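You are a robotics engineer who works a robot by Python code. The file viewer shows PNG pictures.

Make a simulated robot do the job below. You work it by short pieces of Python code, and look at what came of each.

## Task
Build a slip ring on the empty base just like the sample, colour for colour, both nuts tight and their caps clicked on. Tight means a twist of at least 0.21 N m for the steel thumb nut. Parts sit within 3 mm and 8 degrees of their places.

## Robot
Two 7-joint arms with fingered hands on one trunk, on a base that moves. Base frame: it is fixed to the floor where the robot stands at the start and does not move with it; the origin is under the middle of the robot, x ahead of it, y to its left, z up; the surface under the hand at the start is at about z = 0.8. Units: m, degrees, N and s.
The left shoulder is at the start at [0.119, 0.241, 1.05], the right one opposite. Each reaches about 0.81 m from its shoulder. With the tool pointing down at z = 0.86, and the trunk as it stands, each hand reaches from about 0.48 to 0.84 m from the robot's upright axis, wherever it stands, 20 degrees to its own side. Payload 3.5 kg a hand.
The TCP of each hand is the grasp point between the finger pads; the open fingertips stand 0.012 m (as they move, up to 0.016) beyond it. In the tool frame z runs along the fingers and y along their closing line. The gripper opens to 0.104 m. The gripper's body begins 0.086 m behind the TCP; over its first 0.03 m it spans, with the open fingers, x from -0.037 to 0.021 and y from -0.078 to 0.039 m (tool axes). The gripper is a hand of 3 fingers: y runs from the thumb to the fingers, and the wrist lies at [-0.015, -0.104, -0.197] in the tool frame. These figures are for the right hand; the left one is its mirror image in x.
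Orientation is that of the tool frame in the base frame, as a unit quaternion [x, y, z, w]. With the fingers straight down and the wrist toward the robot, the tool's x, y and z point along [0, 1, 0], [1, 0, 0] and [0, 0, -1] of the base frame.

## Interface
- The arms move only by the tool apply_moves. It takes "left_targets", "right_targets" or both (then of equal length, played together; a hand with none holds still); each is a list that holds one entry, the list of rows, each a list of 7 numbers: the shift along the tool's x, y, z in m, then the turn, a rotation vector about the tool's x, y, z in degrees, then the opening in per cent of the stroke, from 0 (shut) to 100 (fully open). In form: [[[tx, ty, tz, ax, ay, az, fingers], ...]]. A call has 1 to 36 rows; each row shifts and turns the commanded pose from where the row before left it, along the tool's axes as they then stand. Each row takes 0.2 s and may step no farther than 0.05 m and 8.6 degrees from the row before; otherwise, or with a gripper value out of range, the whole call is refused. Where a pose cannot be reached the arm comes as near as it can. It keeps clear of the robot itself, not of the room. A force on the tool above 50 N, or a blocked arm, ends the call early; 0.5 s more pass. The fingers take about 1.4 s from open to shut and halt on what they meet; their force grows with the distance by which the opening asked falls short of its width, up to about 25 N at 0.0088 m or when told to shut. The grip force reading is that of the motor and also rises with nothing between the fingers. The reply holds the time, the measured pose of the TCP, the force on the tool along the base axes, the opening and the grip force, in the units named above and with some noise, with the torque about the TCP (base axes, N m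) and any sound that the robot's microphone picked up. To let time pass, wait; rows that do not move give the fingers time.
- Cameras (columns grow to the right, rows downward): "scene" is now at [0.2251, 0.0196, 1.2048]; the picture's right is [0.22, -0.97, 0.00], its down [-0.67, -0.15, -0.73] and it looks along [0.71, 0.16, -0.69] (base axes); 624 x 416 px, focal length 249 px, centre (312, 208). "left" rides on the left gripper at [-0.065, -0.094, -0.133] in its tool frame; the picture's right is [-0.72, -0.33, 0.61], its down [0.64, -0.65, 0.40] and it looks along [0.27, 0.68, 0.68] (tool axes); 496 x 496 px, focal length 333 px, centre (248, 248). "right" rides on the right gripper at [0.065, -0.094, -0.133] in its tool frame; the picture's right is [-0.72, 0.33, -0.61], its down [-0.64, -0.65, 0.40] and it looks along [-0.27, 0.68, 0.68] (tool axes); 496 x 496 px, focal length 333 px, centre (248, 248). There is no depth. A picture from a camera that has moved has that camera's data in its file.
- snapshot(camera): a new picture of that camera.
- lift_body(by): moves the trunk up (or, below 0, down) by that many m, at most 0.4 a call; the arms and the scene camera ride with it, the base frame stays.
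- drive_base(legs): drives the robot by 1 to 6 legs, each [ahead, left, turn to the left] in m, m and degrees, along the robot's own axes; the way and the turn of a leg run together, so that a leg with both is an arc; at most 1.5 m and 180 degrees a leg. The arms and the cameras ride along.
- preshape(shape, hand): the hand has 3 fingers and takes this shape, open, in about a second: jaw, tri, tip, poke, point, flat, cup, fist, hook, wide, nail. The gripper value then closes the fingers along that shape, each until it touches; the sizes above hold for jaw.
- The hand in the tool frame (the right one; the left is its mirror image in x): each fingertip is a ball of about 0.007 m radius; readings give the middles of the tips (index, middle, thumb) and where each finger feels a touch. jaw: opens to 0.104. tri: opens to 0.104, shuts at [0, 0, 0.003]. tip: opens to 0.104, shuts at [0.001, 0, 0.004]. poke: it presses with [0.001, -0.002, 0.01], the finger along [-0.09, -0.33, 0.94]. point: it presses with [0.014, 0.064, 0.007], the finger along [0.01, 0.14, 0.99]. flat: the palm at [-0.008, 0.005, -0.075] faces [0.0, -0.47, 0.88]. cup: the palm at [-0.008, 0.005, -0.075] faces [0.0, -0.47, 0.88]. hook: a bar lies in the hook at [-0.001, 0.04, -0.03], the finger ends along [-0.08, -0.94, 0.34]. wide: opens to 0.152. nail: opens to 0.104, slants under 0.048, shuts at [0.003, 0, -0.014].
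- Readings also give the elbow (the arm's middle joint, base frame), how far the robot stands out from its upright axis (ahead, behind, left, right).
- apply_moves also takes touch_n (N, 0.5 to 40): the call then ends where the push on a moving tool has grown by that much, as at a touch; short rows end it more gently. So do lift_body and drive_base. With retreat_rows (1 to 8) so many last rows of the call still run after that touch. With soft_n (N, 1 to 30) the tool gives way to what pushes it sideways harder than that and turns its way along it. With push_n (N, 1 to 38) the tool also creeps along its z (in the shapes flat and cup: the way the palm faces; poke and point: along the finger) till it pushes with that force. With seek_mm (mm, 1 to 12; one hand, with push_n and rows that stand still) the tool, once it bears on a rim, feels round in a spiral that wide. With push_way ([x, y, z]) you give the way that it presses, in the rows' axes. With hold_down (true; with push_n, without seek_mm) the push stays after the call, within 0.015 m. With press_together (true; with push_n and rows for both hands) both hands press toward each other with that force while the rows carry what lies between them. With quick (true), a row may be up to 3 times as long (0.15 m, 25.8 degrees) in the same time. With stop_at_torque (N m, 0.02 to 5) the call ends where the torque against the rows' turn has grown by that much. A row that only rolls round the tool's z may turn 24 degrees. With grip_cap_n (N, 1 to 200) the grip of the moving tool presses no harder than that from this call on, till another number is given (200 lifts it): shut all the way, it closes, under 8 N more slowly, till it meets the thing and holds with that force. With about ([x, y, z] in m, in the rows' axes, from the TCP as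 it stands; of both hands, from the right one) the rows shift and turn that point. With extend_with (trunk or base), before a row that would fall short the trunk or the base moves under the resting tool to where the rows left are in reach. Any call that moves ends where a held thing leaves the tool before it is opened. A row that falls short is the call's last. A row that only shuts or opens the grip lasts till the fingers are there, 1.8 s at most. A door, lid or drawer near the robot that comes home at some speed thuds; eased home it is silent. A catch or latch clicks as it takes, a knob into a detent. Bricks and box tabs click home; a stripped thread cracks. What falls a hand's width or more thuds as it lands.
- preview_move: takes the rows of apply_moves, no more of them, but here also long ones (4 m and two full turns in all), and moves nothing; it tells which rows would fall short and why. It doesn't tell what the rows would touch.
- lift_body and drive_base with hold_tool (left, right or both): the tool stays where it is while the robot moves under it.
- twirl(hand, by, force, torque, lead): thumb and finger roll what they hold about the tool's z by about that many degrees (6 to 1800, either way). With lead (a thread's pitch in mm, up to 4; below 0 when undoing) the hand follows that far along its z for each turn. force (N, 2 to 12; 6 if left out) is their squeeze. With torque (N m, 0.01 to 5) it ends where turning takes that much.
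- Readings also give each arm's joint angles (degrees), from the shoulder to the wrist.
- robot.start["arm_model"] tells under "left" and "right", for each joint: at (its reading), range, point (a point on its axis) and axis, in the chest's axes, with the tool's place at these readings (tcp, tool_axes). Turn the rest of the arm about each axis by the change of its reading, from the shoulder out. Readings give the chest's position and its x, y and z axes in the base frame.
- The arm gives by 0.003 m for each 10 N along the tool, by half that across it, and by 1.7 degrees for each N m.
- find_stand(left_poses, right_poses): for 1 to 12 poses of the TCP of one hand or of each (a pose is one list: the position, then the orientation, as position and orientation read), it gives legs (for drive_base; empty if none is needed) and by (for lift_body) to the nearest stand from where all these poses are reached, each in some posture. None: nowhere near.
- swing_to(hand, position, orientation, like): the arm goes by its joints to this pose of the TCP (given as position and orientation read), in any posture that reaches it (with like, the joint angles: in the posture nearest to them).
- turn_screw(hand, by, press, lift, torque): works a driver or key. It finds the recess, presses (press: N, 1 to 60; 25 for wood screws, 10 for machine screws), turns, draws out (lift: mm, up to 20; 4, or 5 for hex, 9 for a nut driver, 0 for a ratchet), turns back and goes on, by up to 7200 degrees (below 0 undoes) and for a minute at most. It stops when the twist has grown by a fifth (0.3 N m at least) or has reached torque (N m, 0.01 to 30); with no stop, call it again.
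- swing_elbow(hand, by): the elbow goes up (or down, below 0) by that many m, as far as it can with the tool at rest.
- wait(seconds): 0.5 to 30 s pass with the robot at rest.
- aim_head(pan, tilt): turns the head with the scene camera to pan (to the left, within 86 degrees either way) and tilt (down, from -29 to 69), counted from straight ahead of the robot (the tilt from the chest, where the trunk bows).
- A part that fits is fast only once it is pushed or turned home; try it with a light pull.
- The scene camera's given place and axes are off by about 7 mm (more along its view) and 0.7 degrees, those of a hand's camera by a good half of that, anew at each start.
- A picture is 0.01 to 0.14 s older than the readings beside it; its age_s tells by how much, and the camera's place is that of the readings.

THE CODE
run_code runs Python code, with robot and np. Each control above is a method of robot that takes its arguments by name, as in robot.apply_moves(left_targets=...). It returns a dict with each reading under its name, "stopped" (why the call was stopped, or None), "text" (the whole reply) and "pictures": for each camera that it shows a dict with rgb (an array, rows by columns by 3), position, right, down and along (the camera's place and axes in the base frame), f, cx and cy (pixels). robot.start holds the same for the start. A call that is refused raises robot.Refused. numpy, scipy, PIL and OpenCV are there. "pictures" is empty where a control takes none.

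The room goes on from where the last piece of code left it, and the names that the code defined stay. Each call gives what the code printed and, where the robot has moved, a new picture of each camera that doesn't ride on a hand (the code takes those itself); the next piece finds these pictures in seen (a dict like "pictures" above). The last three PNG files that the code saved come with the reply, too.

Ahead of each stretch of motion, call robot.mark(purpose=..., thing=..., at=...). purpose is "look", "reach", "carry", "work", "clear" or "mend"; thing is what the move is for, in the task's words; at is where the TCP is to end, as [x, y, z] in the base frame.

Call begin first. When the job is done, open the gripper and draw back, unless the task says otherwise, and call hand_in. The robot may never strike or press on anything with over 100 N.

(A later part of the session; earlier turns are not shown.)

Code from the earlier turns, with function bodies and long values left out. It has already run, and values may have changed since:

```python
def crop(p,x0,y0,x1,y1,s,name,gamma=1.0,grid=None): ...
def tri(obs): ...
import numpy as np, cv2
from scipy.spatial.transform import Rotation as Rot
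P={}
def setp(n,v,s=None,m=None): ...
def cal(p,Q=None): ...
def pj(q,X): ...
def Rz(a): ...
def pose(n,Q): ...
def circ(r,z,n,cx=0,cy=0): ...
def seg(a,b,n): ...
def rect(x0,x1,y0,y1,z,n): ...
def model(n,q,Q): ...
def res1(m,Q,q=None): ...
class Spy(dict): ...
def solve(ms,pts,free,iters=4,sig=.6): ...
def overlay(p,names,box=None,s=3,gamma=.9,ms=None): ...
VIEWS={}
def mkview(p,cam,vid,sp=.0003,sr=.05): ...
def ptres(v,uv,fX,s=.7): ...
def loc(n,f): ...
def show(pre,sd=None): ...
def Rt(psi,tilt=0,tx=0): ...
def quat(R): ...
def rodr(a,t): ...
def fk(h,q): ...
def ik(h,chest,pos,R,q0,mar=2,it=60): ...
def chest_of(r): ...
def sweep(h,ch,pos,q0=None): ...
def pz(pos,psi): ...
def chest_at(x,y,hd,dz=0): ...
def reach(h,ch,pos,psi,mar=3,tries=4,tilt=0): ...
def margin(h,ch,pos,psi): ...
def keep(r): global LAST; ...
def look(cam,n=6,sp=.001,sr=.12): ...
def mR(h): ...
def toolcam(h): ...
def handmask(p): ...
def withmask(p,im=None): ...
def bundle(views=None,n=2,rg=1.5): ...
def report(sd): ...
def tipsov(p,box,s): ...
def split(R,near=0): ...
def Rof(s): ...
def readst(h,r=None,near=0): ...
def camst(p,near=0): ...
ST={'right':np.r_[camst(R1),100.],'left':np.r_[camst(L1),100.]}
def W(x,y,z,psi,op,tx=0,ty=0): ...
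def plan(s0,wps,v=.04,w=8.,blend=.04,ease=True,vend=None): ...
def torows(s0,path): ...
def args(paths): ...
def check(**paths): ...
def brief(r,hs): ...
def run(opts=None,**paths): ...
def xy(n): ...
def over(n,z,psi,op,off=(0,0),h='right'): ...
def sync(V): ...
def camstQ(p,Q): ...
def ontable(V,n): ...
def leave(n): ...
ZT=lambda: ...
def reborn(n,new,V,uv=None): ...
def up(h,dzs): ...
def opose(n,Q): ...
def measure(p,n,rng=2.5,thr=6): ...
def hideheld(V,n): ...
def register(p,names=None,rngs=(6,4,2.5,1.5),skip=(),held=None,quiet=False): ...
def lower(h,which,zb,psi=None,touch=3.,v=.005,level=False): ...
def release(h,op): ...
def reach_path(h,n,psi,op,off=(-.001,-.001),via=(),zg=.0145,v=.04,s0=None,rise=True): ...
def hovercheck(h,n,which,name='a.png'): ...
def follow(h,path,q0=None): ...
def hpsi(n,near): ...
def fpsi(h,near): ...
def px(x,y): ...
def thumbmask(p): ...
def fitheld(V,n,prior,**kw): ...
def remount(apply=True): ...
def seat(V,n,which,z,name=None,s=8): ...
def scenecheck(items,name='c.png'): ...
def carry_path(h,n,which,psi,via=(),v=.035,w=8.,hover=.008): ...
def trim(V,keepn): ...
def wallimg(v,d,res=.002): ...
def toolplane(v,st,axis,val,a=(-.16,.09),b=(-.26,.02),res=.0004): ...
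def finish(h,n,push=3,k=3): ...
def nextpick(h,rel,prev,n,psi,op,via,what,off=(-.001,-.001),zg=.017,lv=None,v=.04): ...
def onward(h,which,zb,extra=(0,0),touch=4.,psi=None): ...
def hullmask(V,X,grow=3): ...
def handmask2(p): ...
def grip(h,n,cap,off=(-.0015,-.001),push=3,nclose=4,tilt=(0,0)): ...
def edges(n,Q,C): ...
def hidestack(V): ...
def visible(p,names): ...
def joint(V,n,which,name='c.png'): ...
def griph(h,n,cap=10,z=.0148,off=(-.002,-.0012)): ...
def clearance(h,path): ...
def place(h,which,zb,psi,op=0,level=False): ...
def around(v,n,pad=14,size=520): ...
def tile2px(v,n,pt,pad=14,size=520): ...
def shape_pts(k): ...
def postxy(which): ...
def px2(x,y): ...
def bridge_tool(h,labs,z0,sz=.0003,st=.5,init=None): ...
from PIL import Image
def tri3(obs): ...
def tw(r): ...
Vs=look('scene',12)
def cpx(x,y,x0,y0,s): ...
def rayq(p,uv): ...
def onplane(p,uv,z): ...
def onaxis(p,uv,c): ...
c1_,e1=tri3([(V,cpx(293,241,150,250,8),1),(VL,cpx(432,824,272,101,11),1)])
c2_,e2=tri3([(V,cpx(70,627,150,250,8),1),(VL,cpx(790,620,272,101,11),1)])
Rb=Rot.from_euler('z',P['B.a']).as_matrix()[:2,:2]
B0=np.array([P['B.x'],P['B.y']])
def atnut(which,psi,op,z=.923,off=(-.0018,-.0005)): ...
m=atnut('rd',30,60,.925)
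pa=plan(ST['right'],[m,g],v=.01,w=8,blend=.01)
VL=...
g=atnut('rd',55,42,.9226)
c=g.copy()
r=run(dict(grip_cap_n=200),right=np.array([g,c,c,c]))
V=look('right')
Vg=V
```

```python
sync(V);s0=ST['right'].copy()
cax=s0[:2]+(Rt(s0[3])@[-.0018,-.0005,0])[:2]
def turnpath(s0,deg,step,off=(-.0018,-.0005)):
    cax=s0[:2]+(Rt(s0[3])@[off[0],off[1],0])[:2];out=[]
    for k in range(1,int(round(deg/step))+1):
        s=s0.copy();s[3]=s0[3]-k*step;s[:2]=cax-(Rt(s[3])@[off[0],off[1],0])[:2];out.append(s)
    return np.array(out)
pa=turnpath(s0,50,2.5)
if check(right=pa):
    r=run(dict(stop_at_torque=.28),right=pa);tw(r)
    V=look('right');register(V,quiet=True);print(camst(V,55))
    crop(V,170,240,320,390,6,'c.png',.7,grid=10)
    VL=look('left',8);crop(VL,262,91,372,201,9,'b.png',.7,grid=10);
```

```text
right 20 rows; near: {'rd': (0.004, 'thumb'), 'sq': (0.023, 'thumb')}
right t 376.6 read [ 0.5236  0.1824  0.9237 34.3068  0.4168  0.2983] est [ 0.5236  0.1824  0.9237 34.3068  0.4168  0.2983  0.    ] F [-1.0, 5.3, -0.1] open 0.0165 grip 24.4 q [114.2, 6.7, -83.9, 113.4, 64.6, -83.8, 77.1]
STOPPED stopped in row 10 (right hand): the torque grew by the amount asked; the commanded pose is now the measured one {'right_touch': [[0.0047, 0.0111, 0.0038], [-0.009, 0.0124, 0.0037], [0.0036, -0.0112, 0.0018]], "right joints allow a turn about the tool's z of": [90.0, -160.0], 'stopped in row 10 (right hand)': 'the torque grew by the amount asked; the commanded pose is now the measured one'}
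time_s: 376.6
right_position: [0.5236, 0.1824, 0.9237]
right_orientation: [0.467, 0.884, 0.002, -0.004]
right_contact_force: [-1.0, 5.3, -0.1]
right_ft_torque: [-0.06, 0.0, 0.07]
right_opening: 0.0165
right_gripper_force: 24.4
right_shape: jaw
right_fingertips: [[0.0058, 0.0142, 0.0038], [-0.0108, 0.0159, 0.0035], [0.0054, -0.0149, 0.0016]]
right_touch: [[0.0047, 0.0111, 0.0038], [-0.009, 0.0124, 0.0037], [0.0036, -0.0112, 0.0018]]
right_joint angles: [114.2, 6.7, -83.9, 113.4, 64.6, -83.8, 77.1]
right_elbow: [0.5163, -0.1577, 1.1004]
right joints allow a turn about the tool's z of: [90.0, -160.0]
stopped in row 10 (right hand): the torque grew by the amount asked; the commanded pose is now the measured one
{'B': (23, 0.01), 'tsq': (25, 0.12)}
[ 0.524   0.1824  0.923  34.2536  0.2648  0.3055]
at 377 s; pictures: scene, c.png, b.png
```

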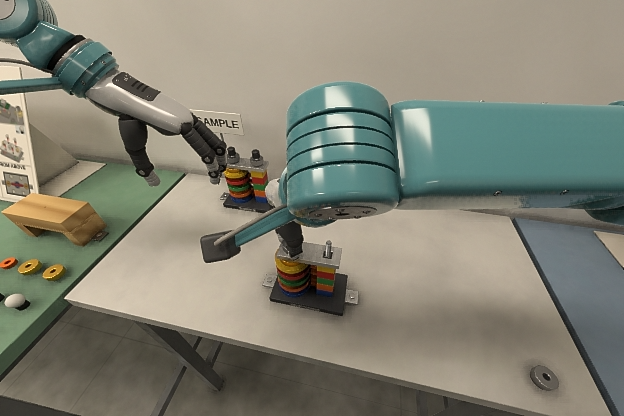

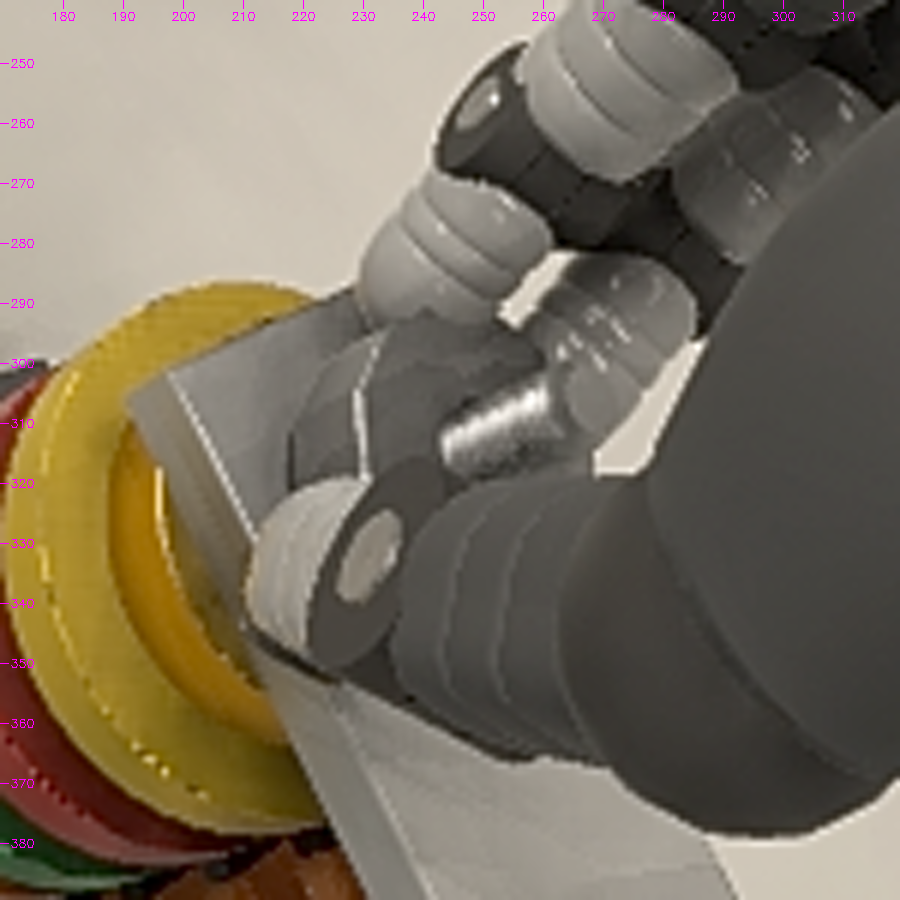

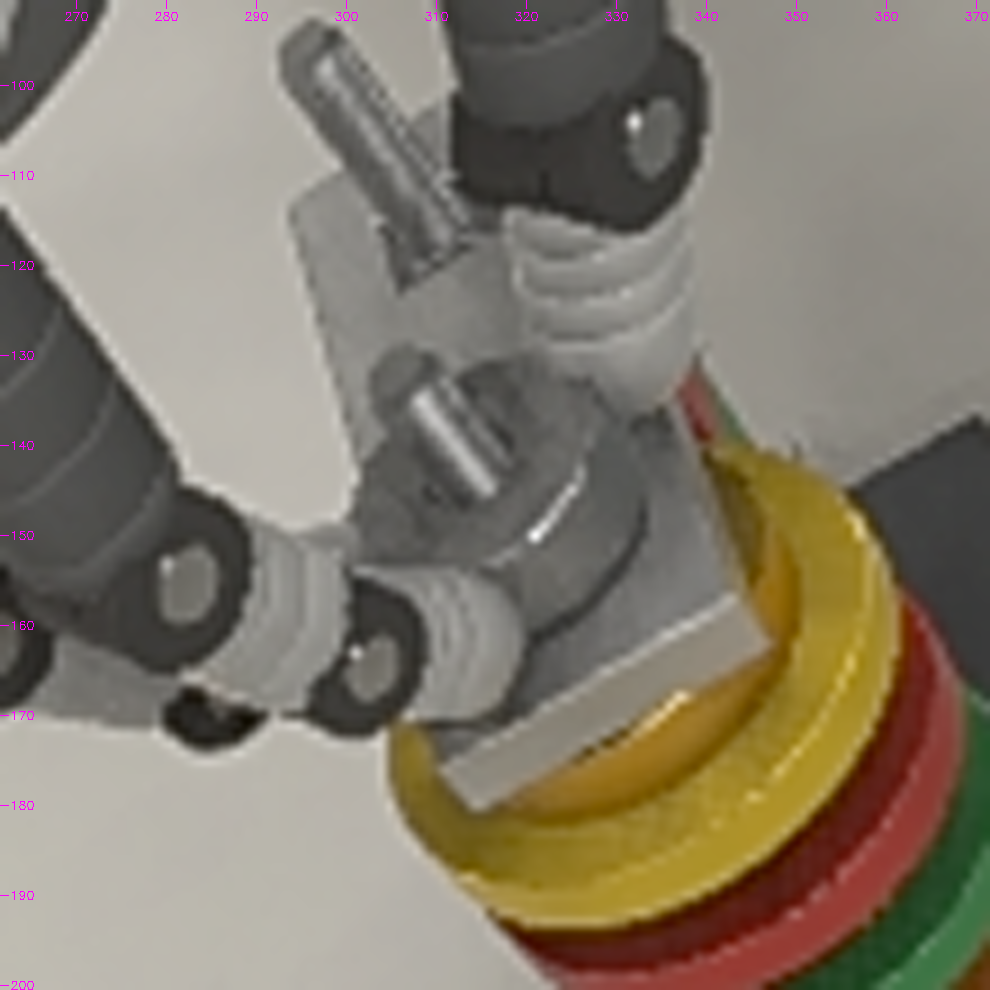

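```python
def ang(p,u,c,z=.9225):
    X=onplane(p,u,z)[:2]-c;return round(float(np.degrees(np.arctan2(X[1],X[0]))),1),round(float(np.linalg.norm(X)*1e3),1)
c=postxy('rd')
print([ang(Vg,cpx(*u,170,240,6),c) for u in[(366,345),(347,410),(367,495)]])
print([ang(V,cpx(*u,170,240,6),c) for u in[(381,340),(358,392),(366,478)]])
crop(Vg,215,280,255,330,18,'a.png',.7,grid=5);crop(V,215,280,255,330,18,'b.png',.7,grid=5);
```

```text
[(141.7, 14.1), (168.8, 14.3), (-161.0, 13.8)]
[(114.3, 14.0), (138.5, 14.1), (169.8, 13.8)]
at 377 s; pictures: a.png, b.png
```

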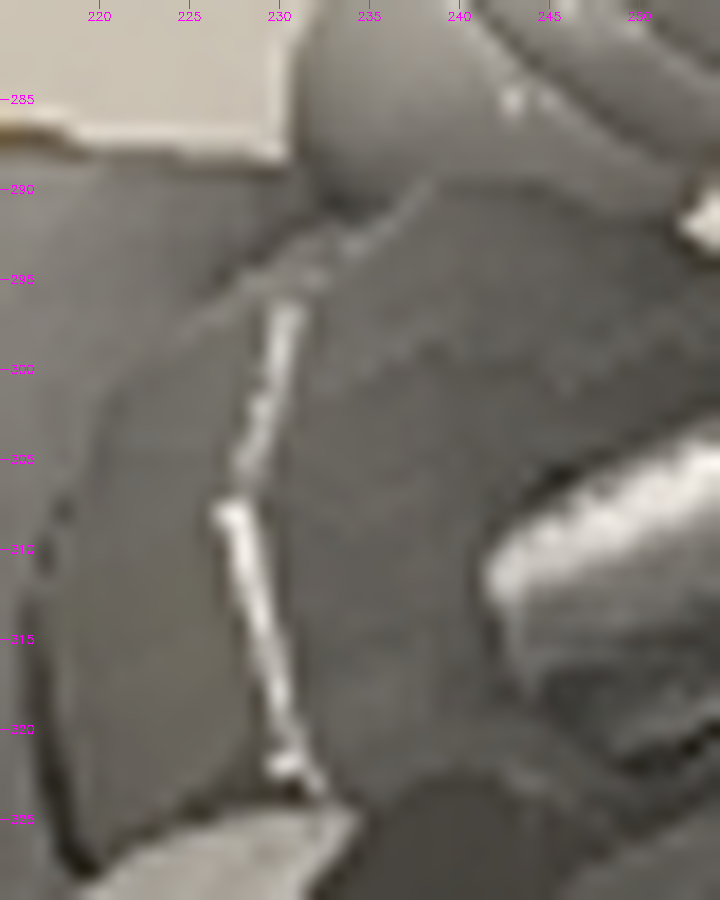

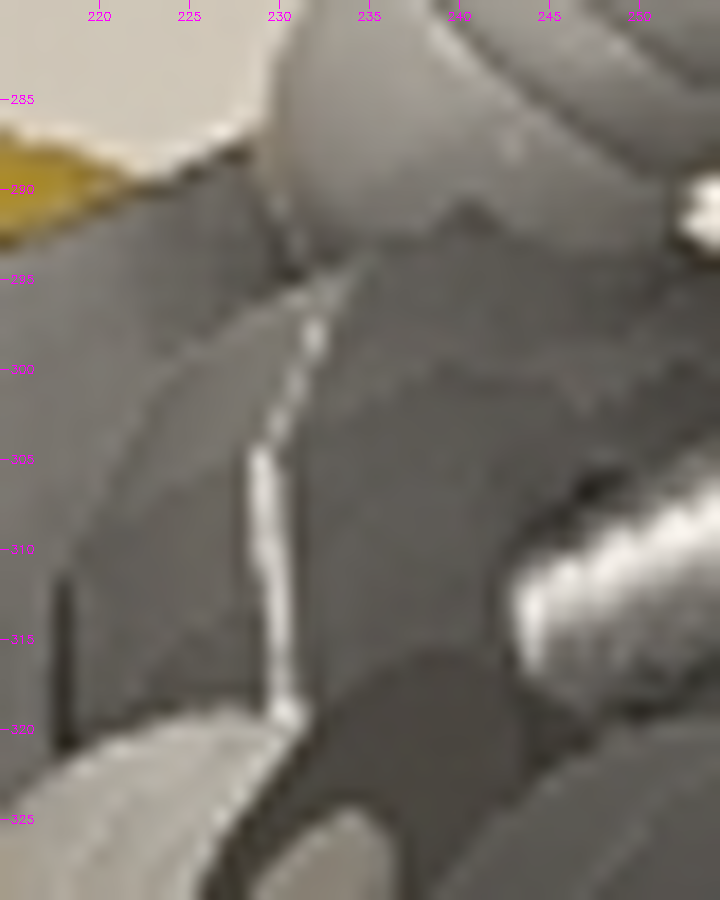

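```python
s=robot.snapshot(camera='left');print([k for k in s.keys()]);print(s['text'][:600])
```

```text
['stopped', 'text', 'taken', 'pictures']
taken
at 377 s; pictures: none, as the robot has not moved
```

```python
sync(V);Vb=V
pa=turnpath(ST['right'],6,2)
r=run(dict(stop_at_torque=.33),right=pa);tw(r)
for i in range(2):
    r=keep(robot.wait(seconds=.5));print(r['right_ft_torque'],r['right_contact_force'],r.get('right_mean force'),r['right_fingertips'])
V=look('right');register(V,quiet=True);print(camst(V,55))
crop(V,170,240,320,390,6,'c.png',.7,grid=10);crop(V,215,280,255,330,18,'b.png',.7,grid=5);
```

```text
right t 378.0 read [ 0.5323  0.1881  0.9228 27.8957  0.707  -0.1583] est [ 0.5323  0.1881  0.9228 27.8957  0.707  -0.1583  0.    ] F [6.5, 4.1, -1.8] open 0.0066 grip 25.0 q [114.6, 4.1, -84.4, 111.2, 63.3, -87.2, 82.9]
STOPPED stopped in row 3 (right hand): the held thing left the tool; the commanded pose is now the measured one {'right_touch': [None, [-0.0098, 0.0038, 0.0018], None], "right joints allow a turn about the tool's z of": [90.0, -160.0], 'stopped in row 3 (right hand)': 'the held thing left the tool; the commanded pose is now the measured one'}
time_s: 378.0
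right_position: [0.5323, 0.1881, 0.9228]
right_orientation: [0.516, 0.857, 0.006, -0.002]
right_contact_force: [6.5, 4.1, -1.8]
right_ft_torque: [0.0, -0.01, 0.03]
right_opening: 0.0066
right_gripper_force: 25.0
right_shape: jaw
right_fingertips: [[0.0043, 0.0071, 0.003], [-0.0108, 0.0095, 0.0021], [0.0117, 0.0093, -0.0044]]
right_touch: [-, [-0.0098, 0.0038, 0.0018], -]
right_joint angles: [114.6, 4.1, -84.4, 111.2, 63.3, -87.2, 82.9]
right_elbow: [0.5164, -0.1443, 1.1032]
right joints allow a turn about the tool's z of: [90.0, -160.0]
stopped in row 3 (right hand): the held thing left the tool; the commanded pose is now the measured one
[0.01, 0.0, 0.07] [7.7, 5.5, -1.6] [7.43, 5.43, -2.71] [[0.0042, 0.0059, 0.0023], [-0.012, 0.008, 0.0033], [0.0117, 0.0093, -0.0044]]
[0.0, -0.01, 0.03] [7.8, 6.7, -1.6] [7.92, 5.93, -2.34] [[0.0044, 0.0061, 0.0028], [-0.012, 0.008, 0.0033], [0.0131, 0.0089, -0.0058]]
{'B': (10, 0.03), 'trd': (7, 0.23), 'tsq': (24, 0.13)}
[ 0.5317  0.1885  0.9233 27.9086  0.7236 -0.2533]
at 379 s; pictures: scene, c.png, b.png
```

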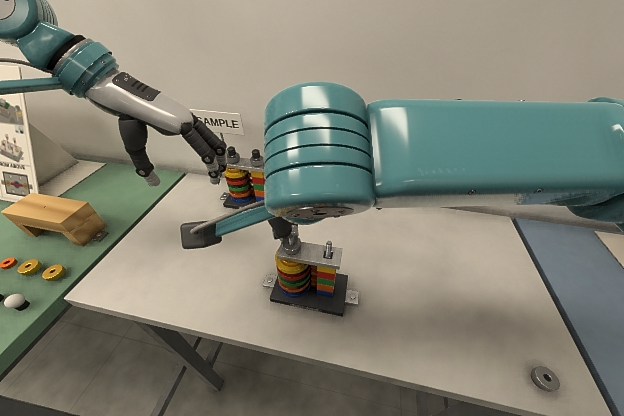

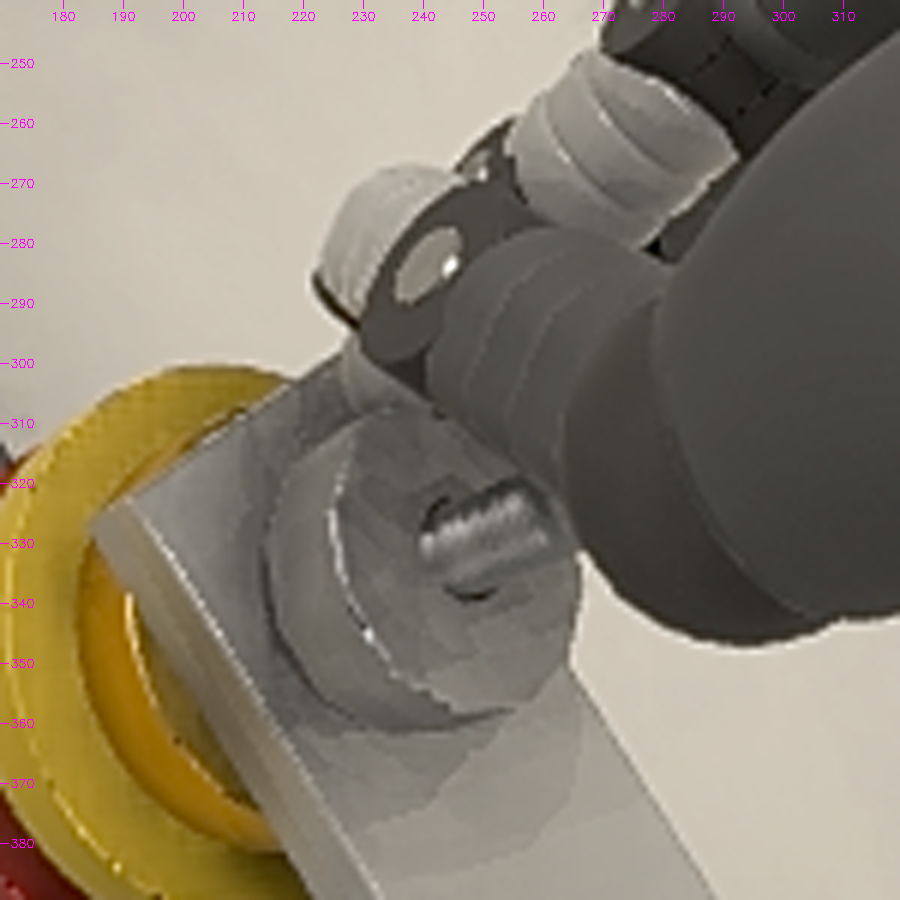

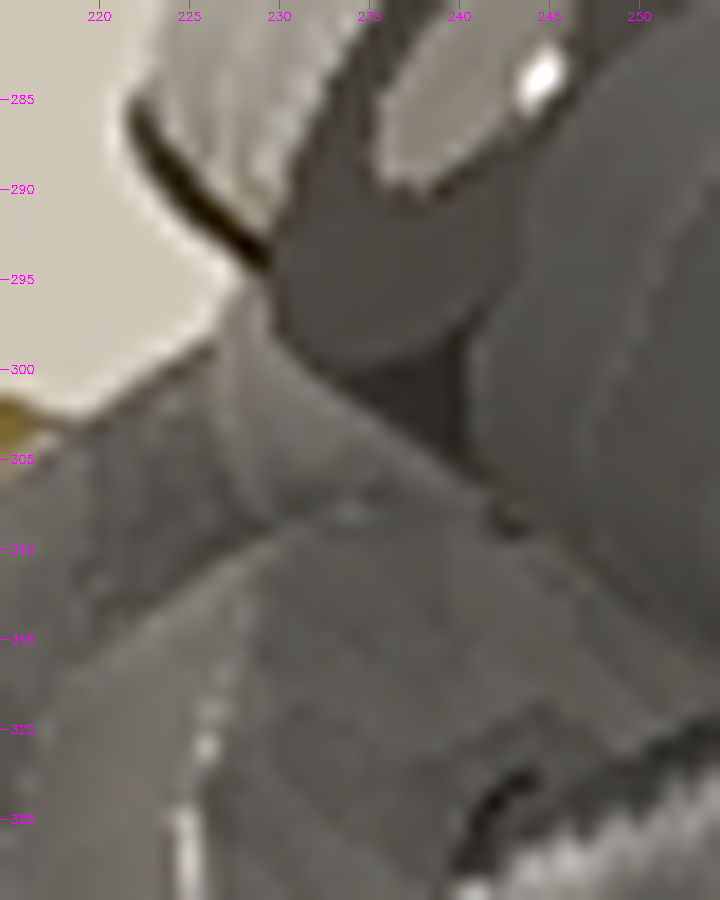

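```python
sync(V);s=ST['right'].copy()
a=s.copy();a[:2]+=(Rt(s[3])@[0,.002,0])[:2];a[2]+=.002;a[4:6]=0
b=a.copy();b[2]=.955;b[3]=35
pa=np.vstack([[a],plan(a,[b],v=.012)])
robot.mark(purpose='mend',thing='steel thumb nut',at=[float(x) for x in b[:3]])
r=run(right=pa)
r=keep(robot.preshape(shape='tri',hand='right'));ST['right'][6]=100
r=keep(robot.wait(seconds=.5));tw(r)
V=look('right');register(V,quiet=True);print(sync(V))
Image.fromarray(overlay(V,V['objs']+['trd'],None,2,.8)).save('a.png')
u=pj(cal(V),np.r_[postxy('rd'),.92]).astype(int);print(u);crop(V,u[0]-40,u[1]-40,u[0]+40,u[1]+40,12,'c.png',.7,grid=10)
VL=look('left',12);register(VL,quiet=True);crop(VL,282,111,352,181,14,'b.png',.7,grid=10);
```

```text
right t 381.3 read [ 0.5309  0.1865  0.9552 34.8193 -0.097   0.3094] est [ 0.5334  0.1894  0.955  35.      0.      0.      0.    ] F [-0.9, 1.0, 0.8] open 0.0 grip 24.4 q [116.6, 5.7, -80.0, 109.4, 68.6, -85.6, 72.8]
  {"right joints allow a turn about the tool's z of": [90.0, -140.0]}
time_s: 382.7
right_position: [0.5309, 0.1865, 0.9552]
right_orientation: [0.463, 0.886, -0.002, -0.002]
right_contact_force: [-0.1, -0.3, 0.4]
right_mean force: [-0.05, 0.1, 0.51]
right_ft_torque: [0.0, 0.03, -0.01]
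right_opening: 0.1031
right_gripper_force: 0.1
right_shape: tri
right_fingertips: [[0.0084, 0.0567, 0.004], [-0.008, 0.0591, 0.004], [0.0002, -0.0582, 0.0016]]
right_joint angles: [116.6, 5.7, -80.0, 109.4, 68.6, -85.6, 72.8]
right_elbow: [0.5134, -0.1545, 1.1168]
{'B': (5, 0.51), 'trd': (20, 0.56)}
[  0.5308   0.1874   0.9548  34.8589  -0.1849   0.2386 100.    ]
[209 342]
{'n2': (65, 0.14), 'c1': (17, 0.14), 'B': (19, 0.24), 'tsq': (24, 0.13)}
at 383 s; pictures: scene, a.png, c.png, b.png
```

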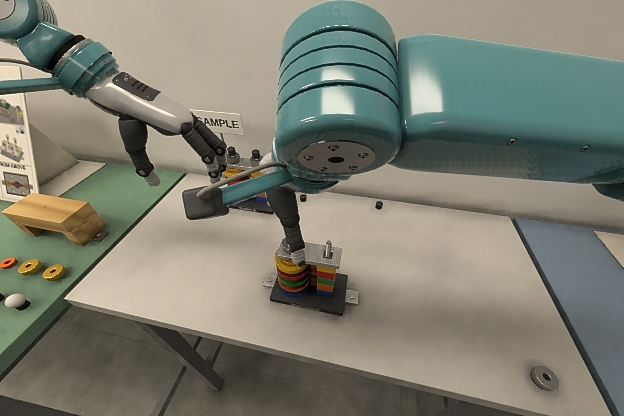

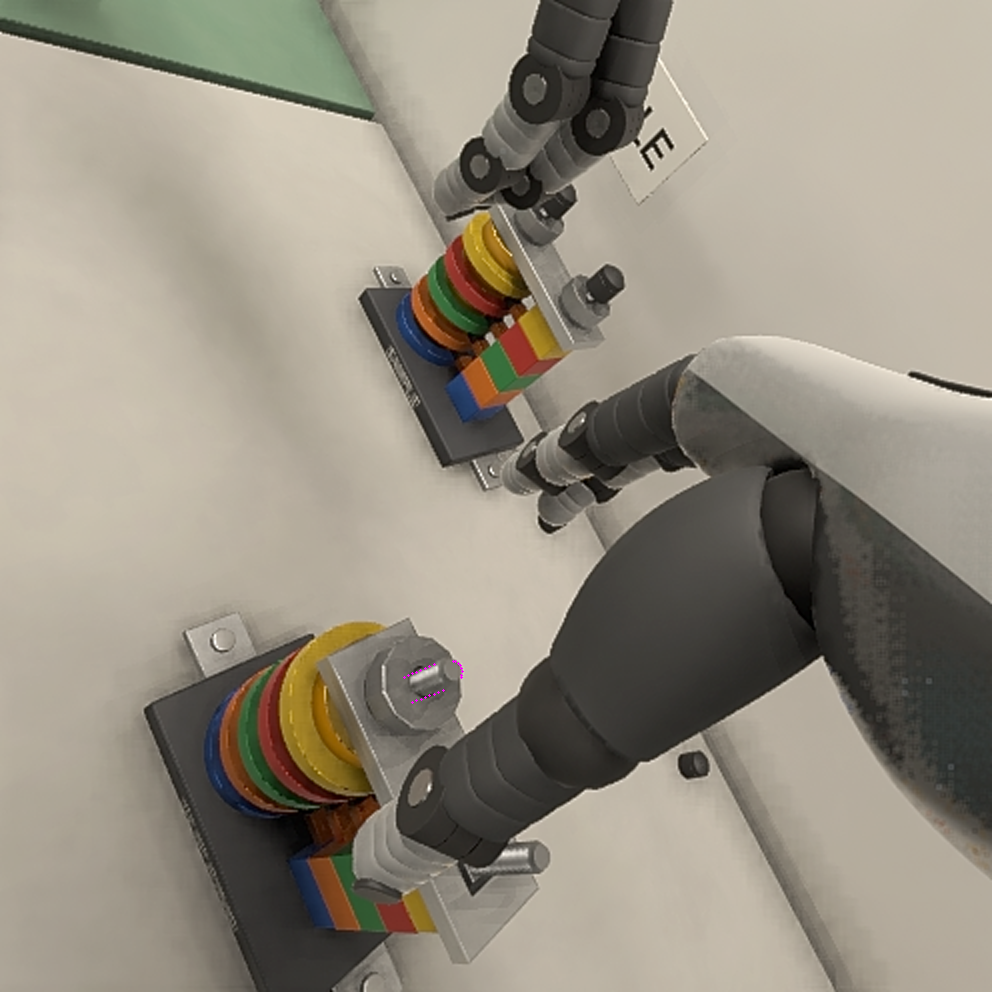

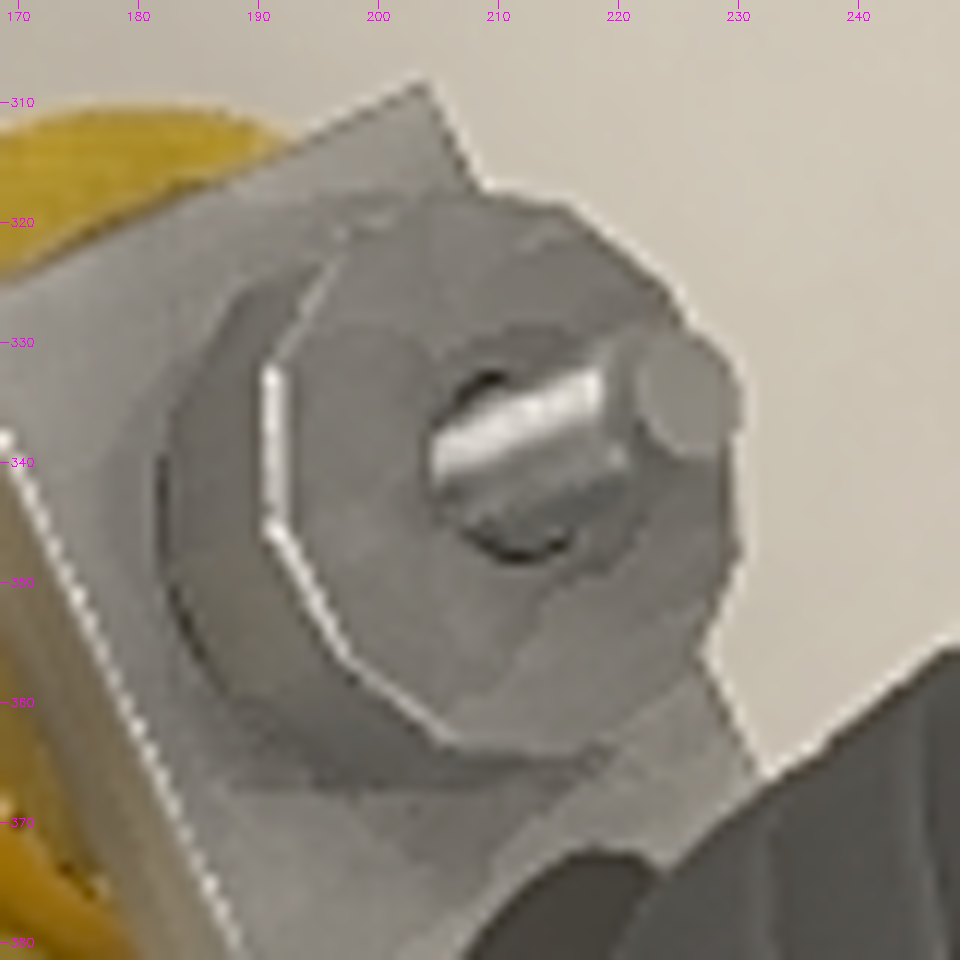

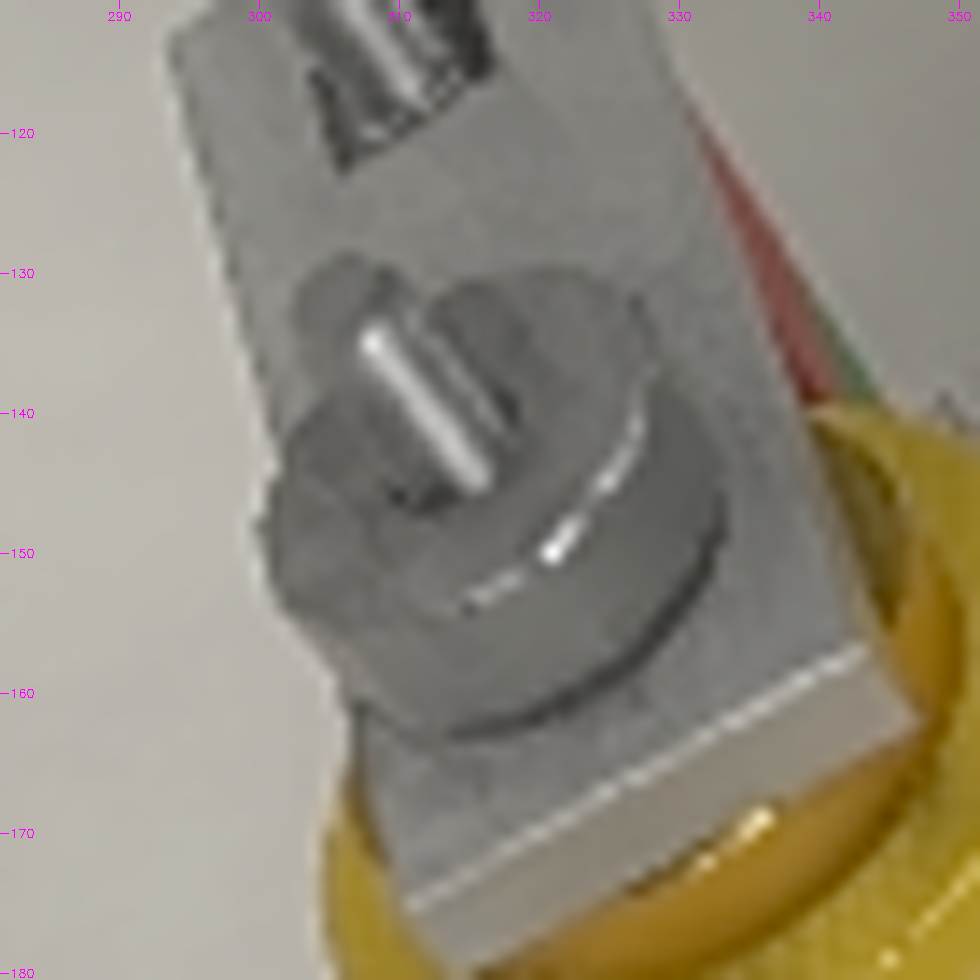

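```python
def nutangle(p,pts,z=.9225):
    Xs=np.array([onplane(p,u,z)[:2] for u in pts])
    from scipy.optimize import least_squares
    c0=Xs.mean(0)
    A=np.c_[2*Xs,np.ones(len(Xs))];s_=np.linalg.lstsq(A,(Xs**2).sum(1),rcond=None)[0];c=s_[:2]
    a=np.degrees(np.arctan2(*(Xs-c).T[::-1]));return np.round(a%30,1),np.round(c,4),round(float(np.sqrt(s_[2]+c@c)),4)
print(nutangle(V,[cpx(*u,169,302,12) for u in[(270,370),(275,527),(350,665),(450,742),(565,208),(742,550),(665,280)]]))
Vo=[v for v in VIEWS if v['id']=='R130'][0] if isinstance(VIEWS,list) else VIEWS['R130']
print(nutangle(Vo,[cpx(*u,150,250,8) for u in[(348,448),(352,565),(418,680),(505,735),(710,565),(570,328),(473,313),(398,350)]]))
print(robot.start.keys())
```

```text
(array([20.6, 21. , 21.5, 17.9, 19.7, 20.8, 21.2]), array([0.5254, 0.1801]), 0.0137)
(array([19.9, 20.3, 23. , 20.4, 26.4, 17.8, 19.2, 16.9]), array([0.5253, 0.1795]), 0.0138)
dict_keys(['stopped', 'text', 'time_s', 'left_position', 'left_orientation', 'left_contact_force', 'left_ft_torque', 'left_opening', 'left_gripper_force', 'left_shape', 'left_fingertips', 'left_joint angles', 'left_elbow', 'right_position', 'right_orientation', 'right_contact_force', 'right_ft_torque', 'right_opening', 'right_gripper_force', 'right_shape', 'right_fingertips', 'right_joint angles', 'right_elbow', 'trunk travel left (down, up)', 'robot x, y, heading', 'stands out', 'chest position', 'chest axes', 'head pan, tilt', 'pictures', 'arm_model'])
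at 383 s; pictures: none, as the robot has not moved
```

```python
OT=(.0002,-.0005)
g=atnut('rd',22,42,.9225,OT);m=atnut('rd',25,62,.94,OT)
pa=plan(ST['right'],[m,g],v=.012,blend=.008)
robot.mark(purpose='reach',thing='steel thumb nut',at=[float(x) for x in g[:3]])
if check(right=pa):
    r=run(right=pa);print(r['right_fingertips'])
    V=look('right');register(V,quiet=False);print(camst(V,25),g)
    Image.fromarray(overlay(V,V['objs']+['trd'],(100,200,350,450),4,.8)).save('a.png')
```

```text
right 6 rows; near: {'rd': (0.013, 'thumb')}
right t 384.4 read [ 0.5259  0.1792  0.9225 22.3339  0.1265 -0.2227] est [ 0.5259  0.1791  0.9225 22.      0.      0.     42.    ] F [-0.4, -0.5, -0.8] open 0.0424 grip 0.0 q [114.8, 3.4, -84.3, 112.5, 63.4, -91.9, 88.8]
  {"right joints allow a turn about the tool's z of": [80.0, -170.0]}
[[0.0084, 0.0295, 0.0047], [-0.0095, 0.0271, 0.0027], [0.0002, -0.0266, 0.0032]]
R141.p0=-0.06±0.33  R141.r0=-0.26±0.08  R141.p1=2.63±0.31  R141.r1=0.03±0.08  R141.p2=0.49±0.56  R141.r2=-0.02±0.07
{'c1': (16, 0.14), 'B': (21, 0.37), 'trd': (6, 1.19), 'tsq': (4, 0.85)}
[ 0.5254  0.1798  0.9228 22.3459 -0.0478 -0.1832] [ 0.5259  0.1791  0.9225 22.      0.      0.     42.    ]
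at 384 s; pictures: scene, a.png
```

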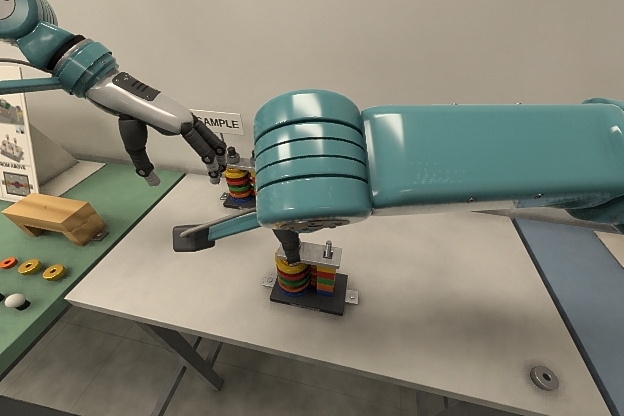

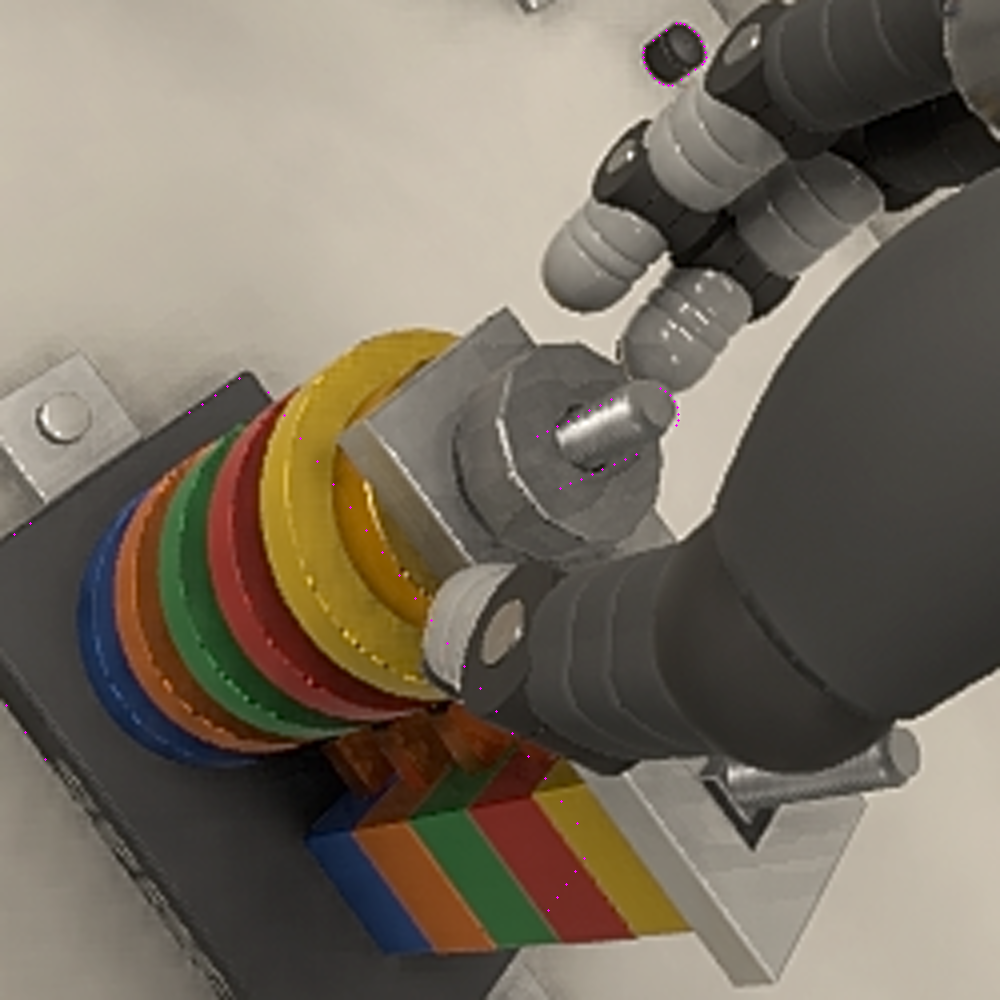

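```python
def intool(V,uv,zt):
    q=toolcam(V['cam']);d=q['R']@np.array([(uv[0]-248)/333.4,(uv[1]-248)/333.4,1]);return q['position']+d*(zt-q['position'][2])/d[2]
print(intool(V,cpx(590,438,100,200,4),0.0002))
sync(V);g=ST['right'].copy();g[2]=.9213;g[4:6]=0;c=g.copy();c[6]=0
robot.mark(purpose='work',thing='steel thumb nut',at=[float(x) for x in g[:3]])
r=run(dict(grip_cap_n=18),right=np.array([g,c,c,c,c]));print(r['right_fingertips'],r['right_ft_torque'])
V=look('right');register(V,quiet=True);print(camst(V,25),g)
crop(V,170,240,320,390,6,'c.png',.7,grid=10);Vg=V
```

```text
[-0.0001  0.0008  0.0002]
right t 386.8 read [ 0.5247  0.1778  0.9219 22.4291  0.0953 -0.0637] est [ 0.5254  0.1798  0.9213 22.3459  0.      0.      0.    ] F [-2.9, 0.1, -0.9] open 0.0175 grip 17.7 q [114.7, 3.3, -84.4, 112.6, 63.2, -91.8, 88.9]
  {'left_mean force': [0.08, 0.12, -0.26], 'right_mean force': [-1.1, -0.02, 0.29], 'right_touch': [[0.0074, 0.0118, 0.003], [-0.0069, 0.0118, 0.006], [-0.0002, -0.0124, 0.0018]], "right joints allow a turn about the tool's z of": [80.0, -170.0]}
[[0.0081, 0.0148, 0.0032], [-0.009, 0.0133, 0.0025], [0.001, -0.0141, 0.0021]] [-0.02, -0.01, 0.05]
{'c1': (21, 0.06), 'B': (22, 0.12), 'tsq': (11, 0.12)}
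[ 0.5251  0.179   0.9208 22.5221  0.111  -0.181 ] [ 0.5254  0.1798  0.9213 22.3459  0.      0.     42.    ]
at 387 s; pictures: scene, c.png
```

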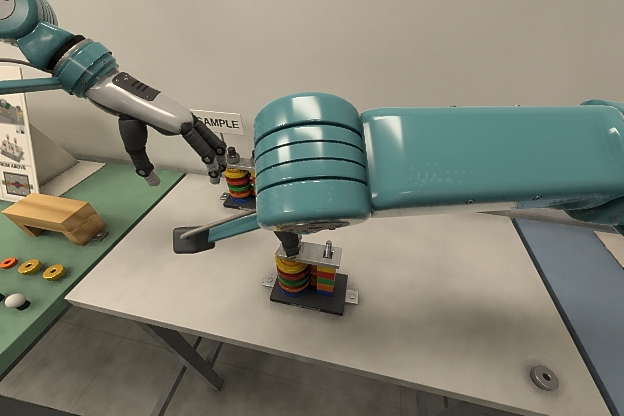

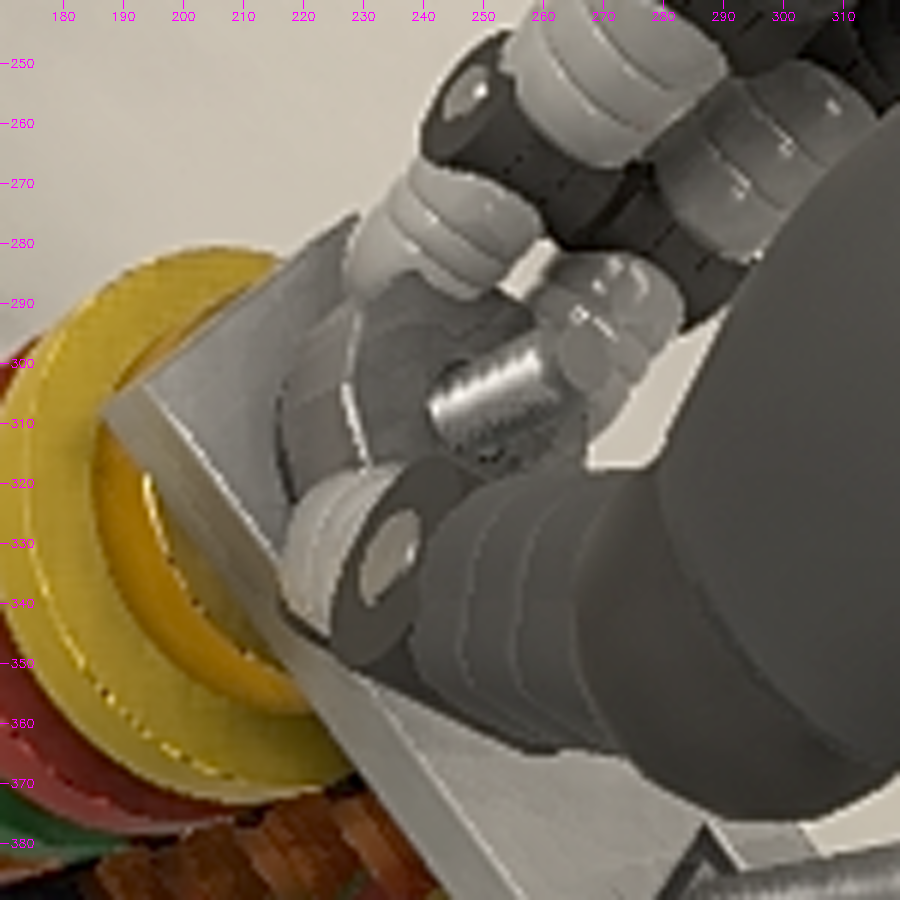

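```python
sync(V)
pa=turnpath(ST['right'],18,3,(0,0))
r=run(dict(stop_at_torque=.26),right=pa);print(r['right_ft_torque'],r['right_fingertips'])
V=look('right');register(V,quiet=True);print(camst(V,25))
crop(V,170,240,320,390,6,'c.png',.7,grid=10)
VL=look('left',12);register(VL,quiet=True);crop(VL,282,111,352,181,14,'b.png',.7,grid=10);
```

```text
right t 388.5 read [0.5245 0.1783 0.9221 4.6201 0.3239 0.0131] est [ 0.5251  0.179   0.9208  4.5221  0.111  -0.181   0.    ] F [-2.3, 2.5, 0.7] open 0.0133 grip 18.1 q [119.8, -2.6, -88.2, 107.9, 68.3, -98.2, 106.9]
  {'right_touch': [[0.0088, 0.0106, 0.0032], [-0.0043, 0.0117, 0.0097], [-0.0019, -0.0109, 0.002]], "right joints allow a turn about the tool's z of": [70.0, -190.0]}
[0.02, -0.06, 0.1] [[0.0092, 0.012, 0.003], [-0.0088, 0.0141, 0.0041], [-0.0019, -0.0139, 0.0015]]
{'c1': (30, 0.08), 'B': (7, 0.07), 'trd': (2, 1.71)}
[ 0.5249  0.1794  0.9213  4.5964  0.2016 -0.0974]
{'n2': (65, 0.13), 'c1': (17, 0.11), 'B': (20, 0.14), 'tsq': (24, 0.13)}
at 389 s; pictures: scene, c.png, b.png
```

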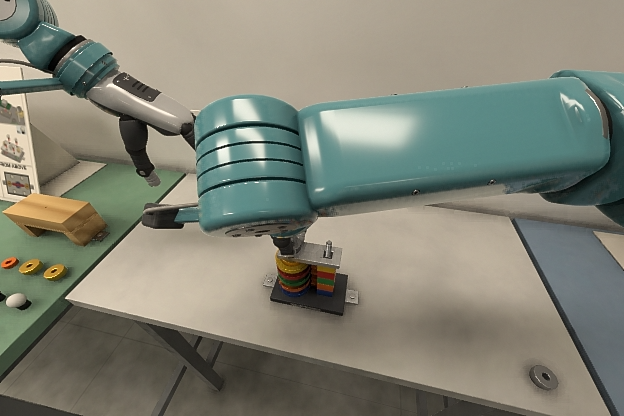

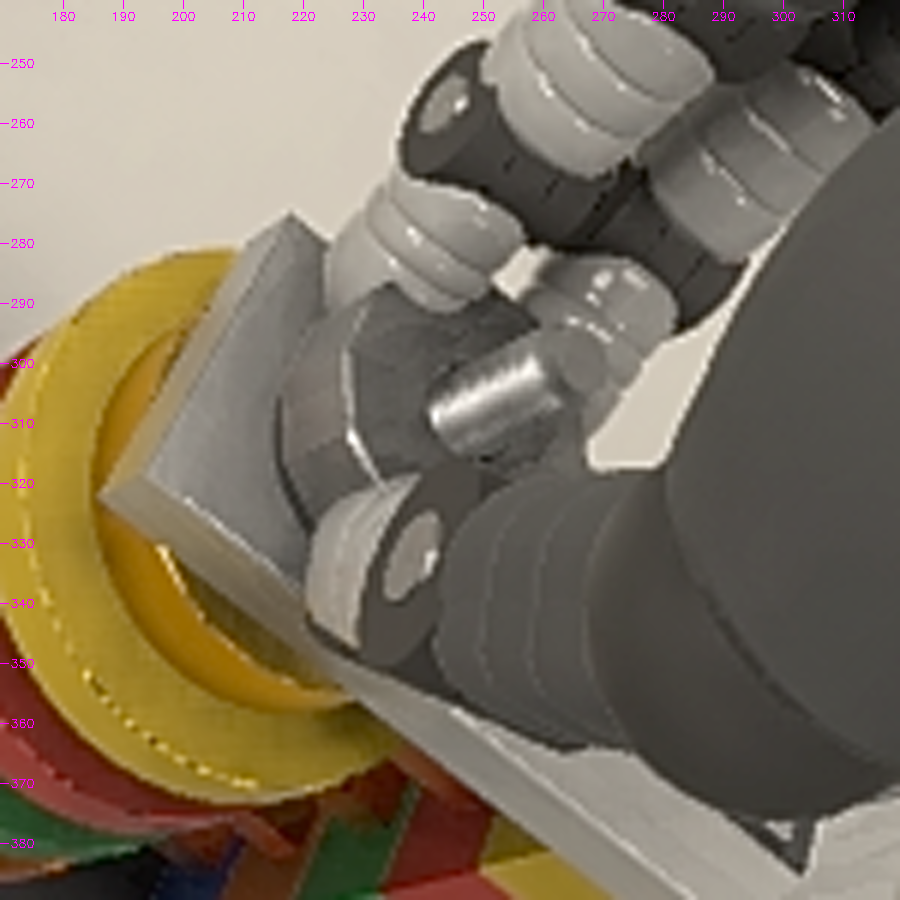

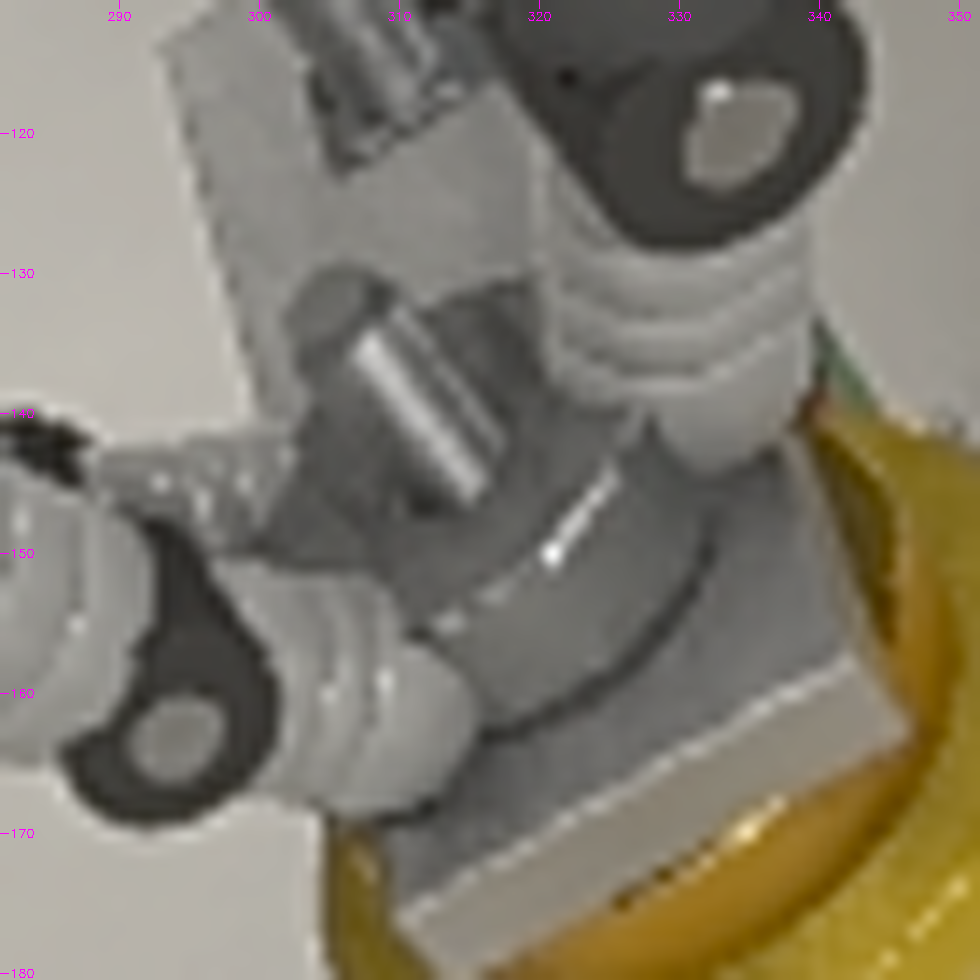

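```python
sync(V)
r=run(dict(grip_cap_n=24),right=np.array([ST['right']]*3));print(r['right_ft_torque'],r['right_fingertips'])
t0=r['right_ft_torque'][2]
pa=turnpath(ST['right'],20,4,(0,0))
if check(right=pa):
    r=run(dict(stop_at_torque=round(max(.27-t0,.15),2)),right=pa);print('asked',round(max(.27-t0,.15),2),r['right_ft_torque'],r['right_fingertips'])
V=look('right');register(V,quiet=True);print(camst(V,0))
crop(V,170,240,320,390,6,'c.png',.7,grid=10)
VL=look('left',12);register(VL,quiet=True);crop(VL,282,111,352,181,14,'b.png',.7,grid=10);
```

```text
right t 389.2 read [ 0.5248  0.178   0.9222  4.6201  0.2462 -0.0712] est [ 0.5249  0.1794  0.9213  4.5964  0.2016 -0.0974  0.    ] F [-3.1, 1.4, 0.7] open 0.0112 grip 23.7 q [119.9, -2.5, -88.2, 107.9, 68.3, -98.2, 106.8]
  {'left_mean force': [0.18, 0.17, -0.1], 'right_mean force': [-3.3, 1.76, 0.13], 'right_touch': [[0.009, 0.0098, 0.0037], [-0.0053, 0.0111, 0.0096], [-0.0011, -0.0121, 0.002]], "right joints allow a turn about the tool's z of": [70.0, -190.0]}
[-0.02, -0.1, 0.09] [[0.0096, 0.0109, 0.0036], [-0.01, 0.0127, 0.0037], [-0.0014, -0.0137, 0.0016]]
right 5 rows; near: {'rd': (0.005, 'fing'), 'sq': (0.024, 'fing')}
right t 390.9 read [ 0.5247  0.181   0.922  -9.4062 -0.1006 -0.2355] est [ 0.5247  0.181   0.922  -9.4062 -0.1006 -0.2355  0.    ] F [-0.9, -0.7, 0.3] open 0.0103 grip 23.8 q [123.1, -7.8, -90.6, 102.0, 74.1, -102.8, 119.0]
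STOPPED stopped in row 5 (right hand): the torque grew by the amount asked; the commanded pose is now the measured one {'right_touch': [[0.0092, 0.0108, 0.0032], [-0.0064, 0.0116, 0.0106], [-0.003, -0.0107, 0.0017]], "right joints allow a turn about the tool's z of": [50.0, -200.0], 'stopped in row 5 (right hand)': 'the torque grew by the amount asked; the commanded pose is now the measured one'}
asked 0.18 [-0.1, -0.08, 0.21] [[0.009, 0.0108, 0.0046], [-0.0101, 0.0135, 0.0034], [-0.0037, -0.0125, 0.0024]]
{'c1': (29, 0.12), 'B': (8, 0.0), 'trd': (1, 0.5)}
[ 0.5247  0.1805  0.9218 -9.3564 -0.1004 -0.2414]
{'n2': (65, 0.13), 'c1': (17, 0.12), 'B': (20, 0.14), 'tsq': (24, 0.12)}
at 391 s; pictures: scene, c.png, b.png
```

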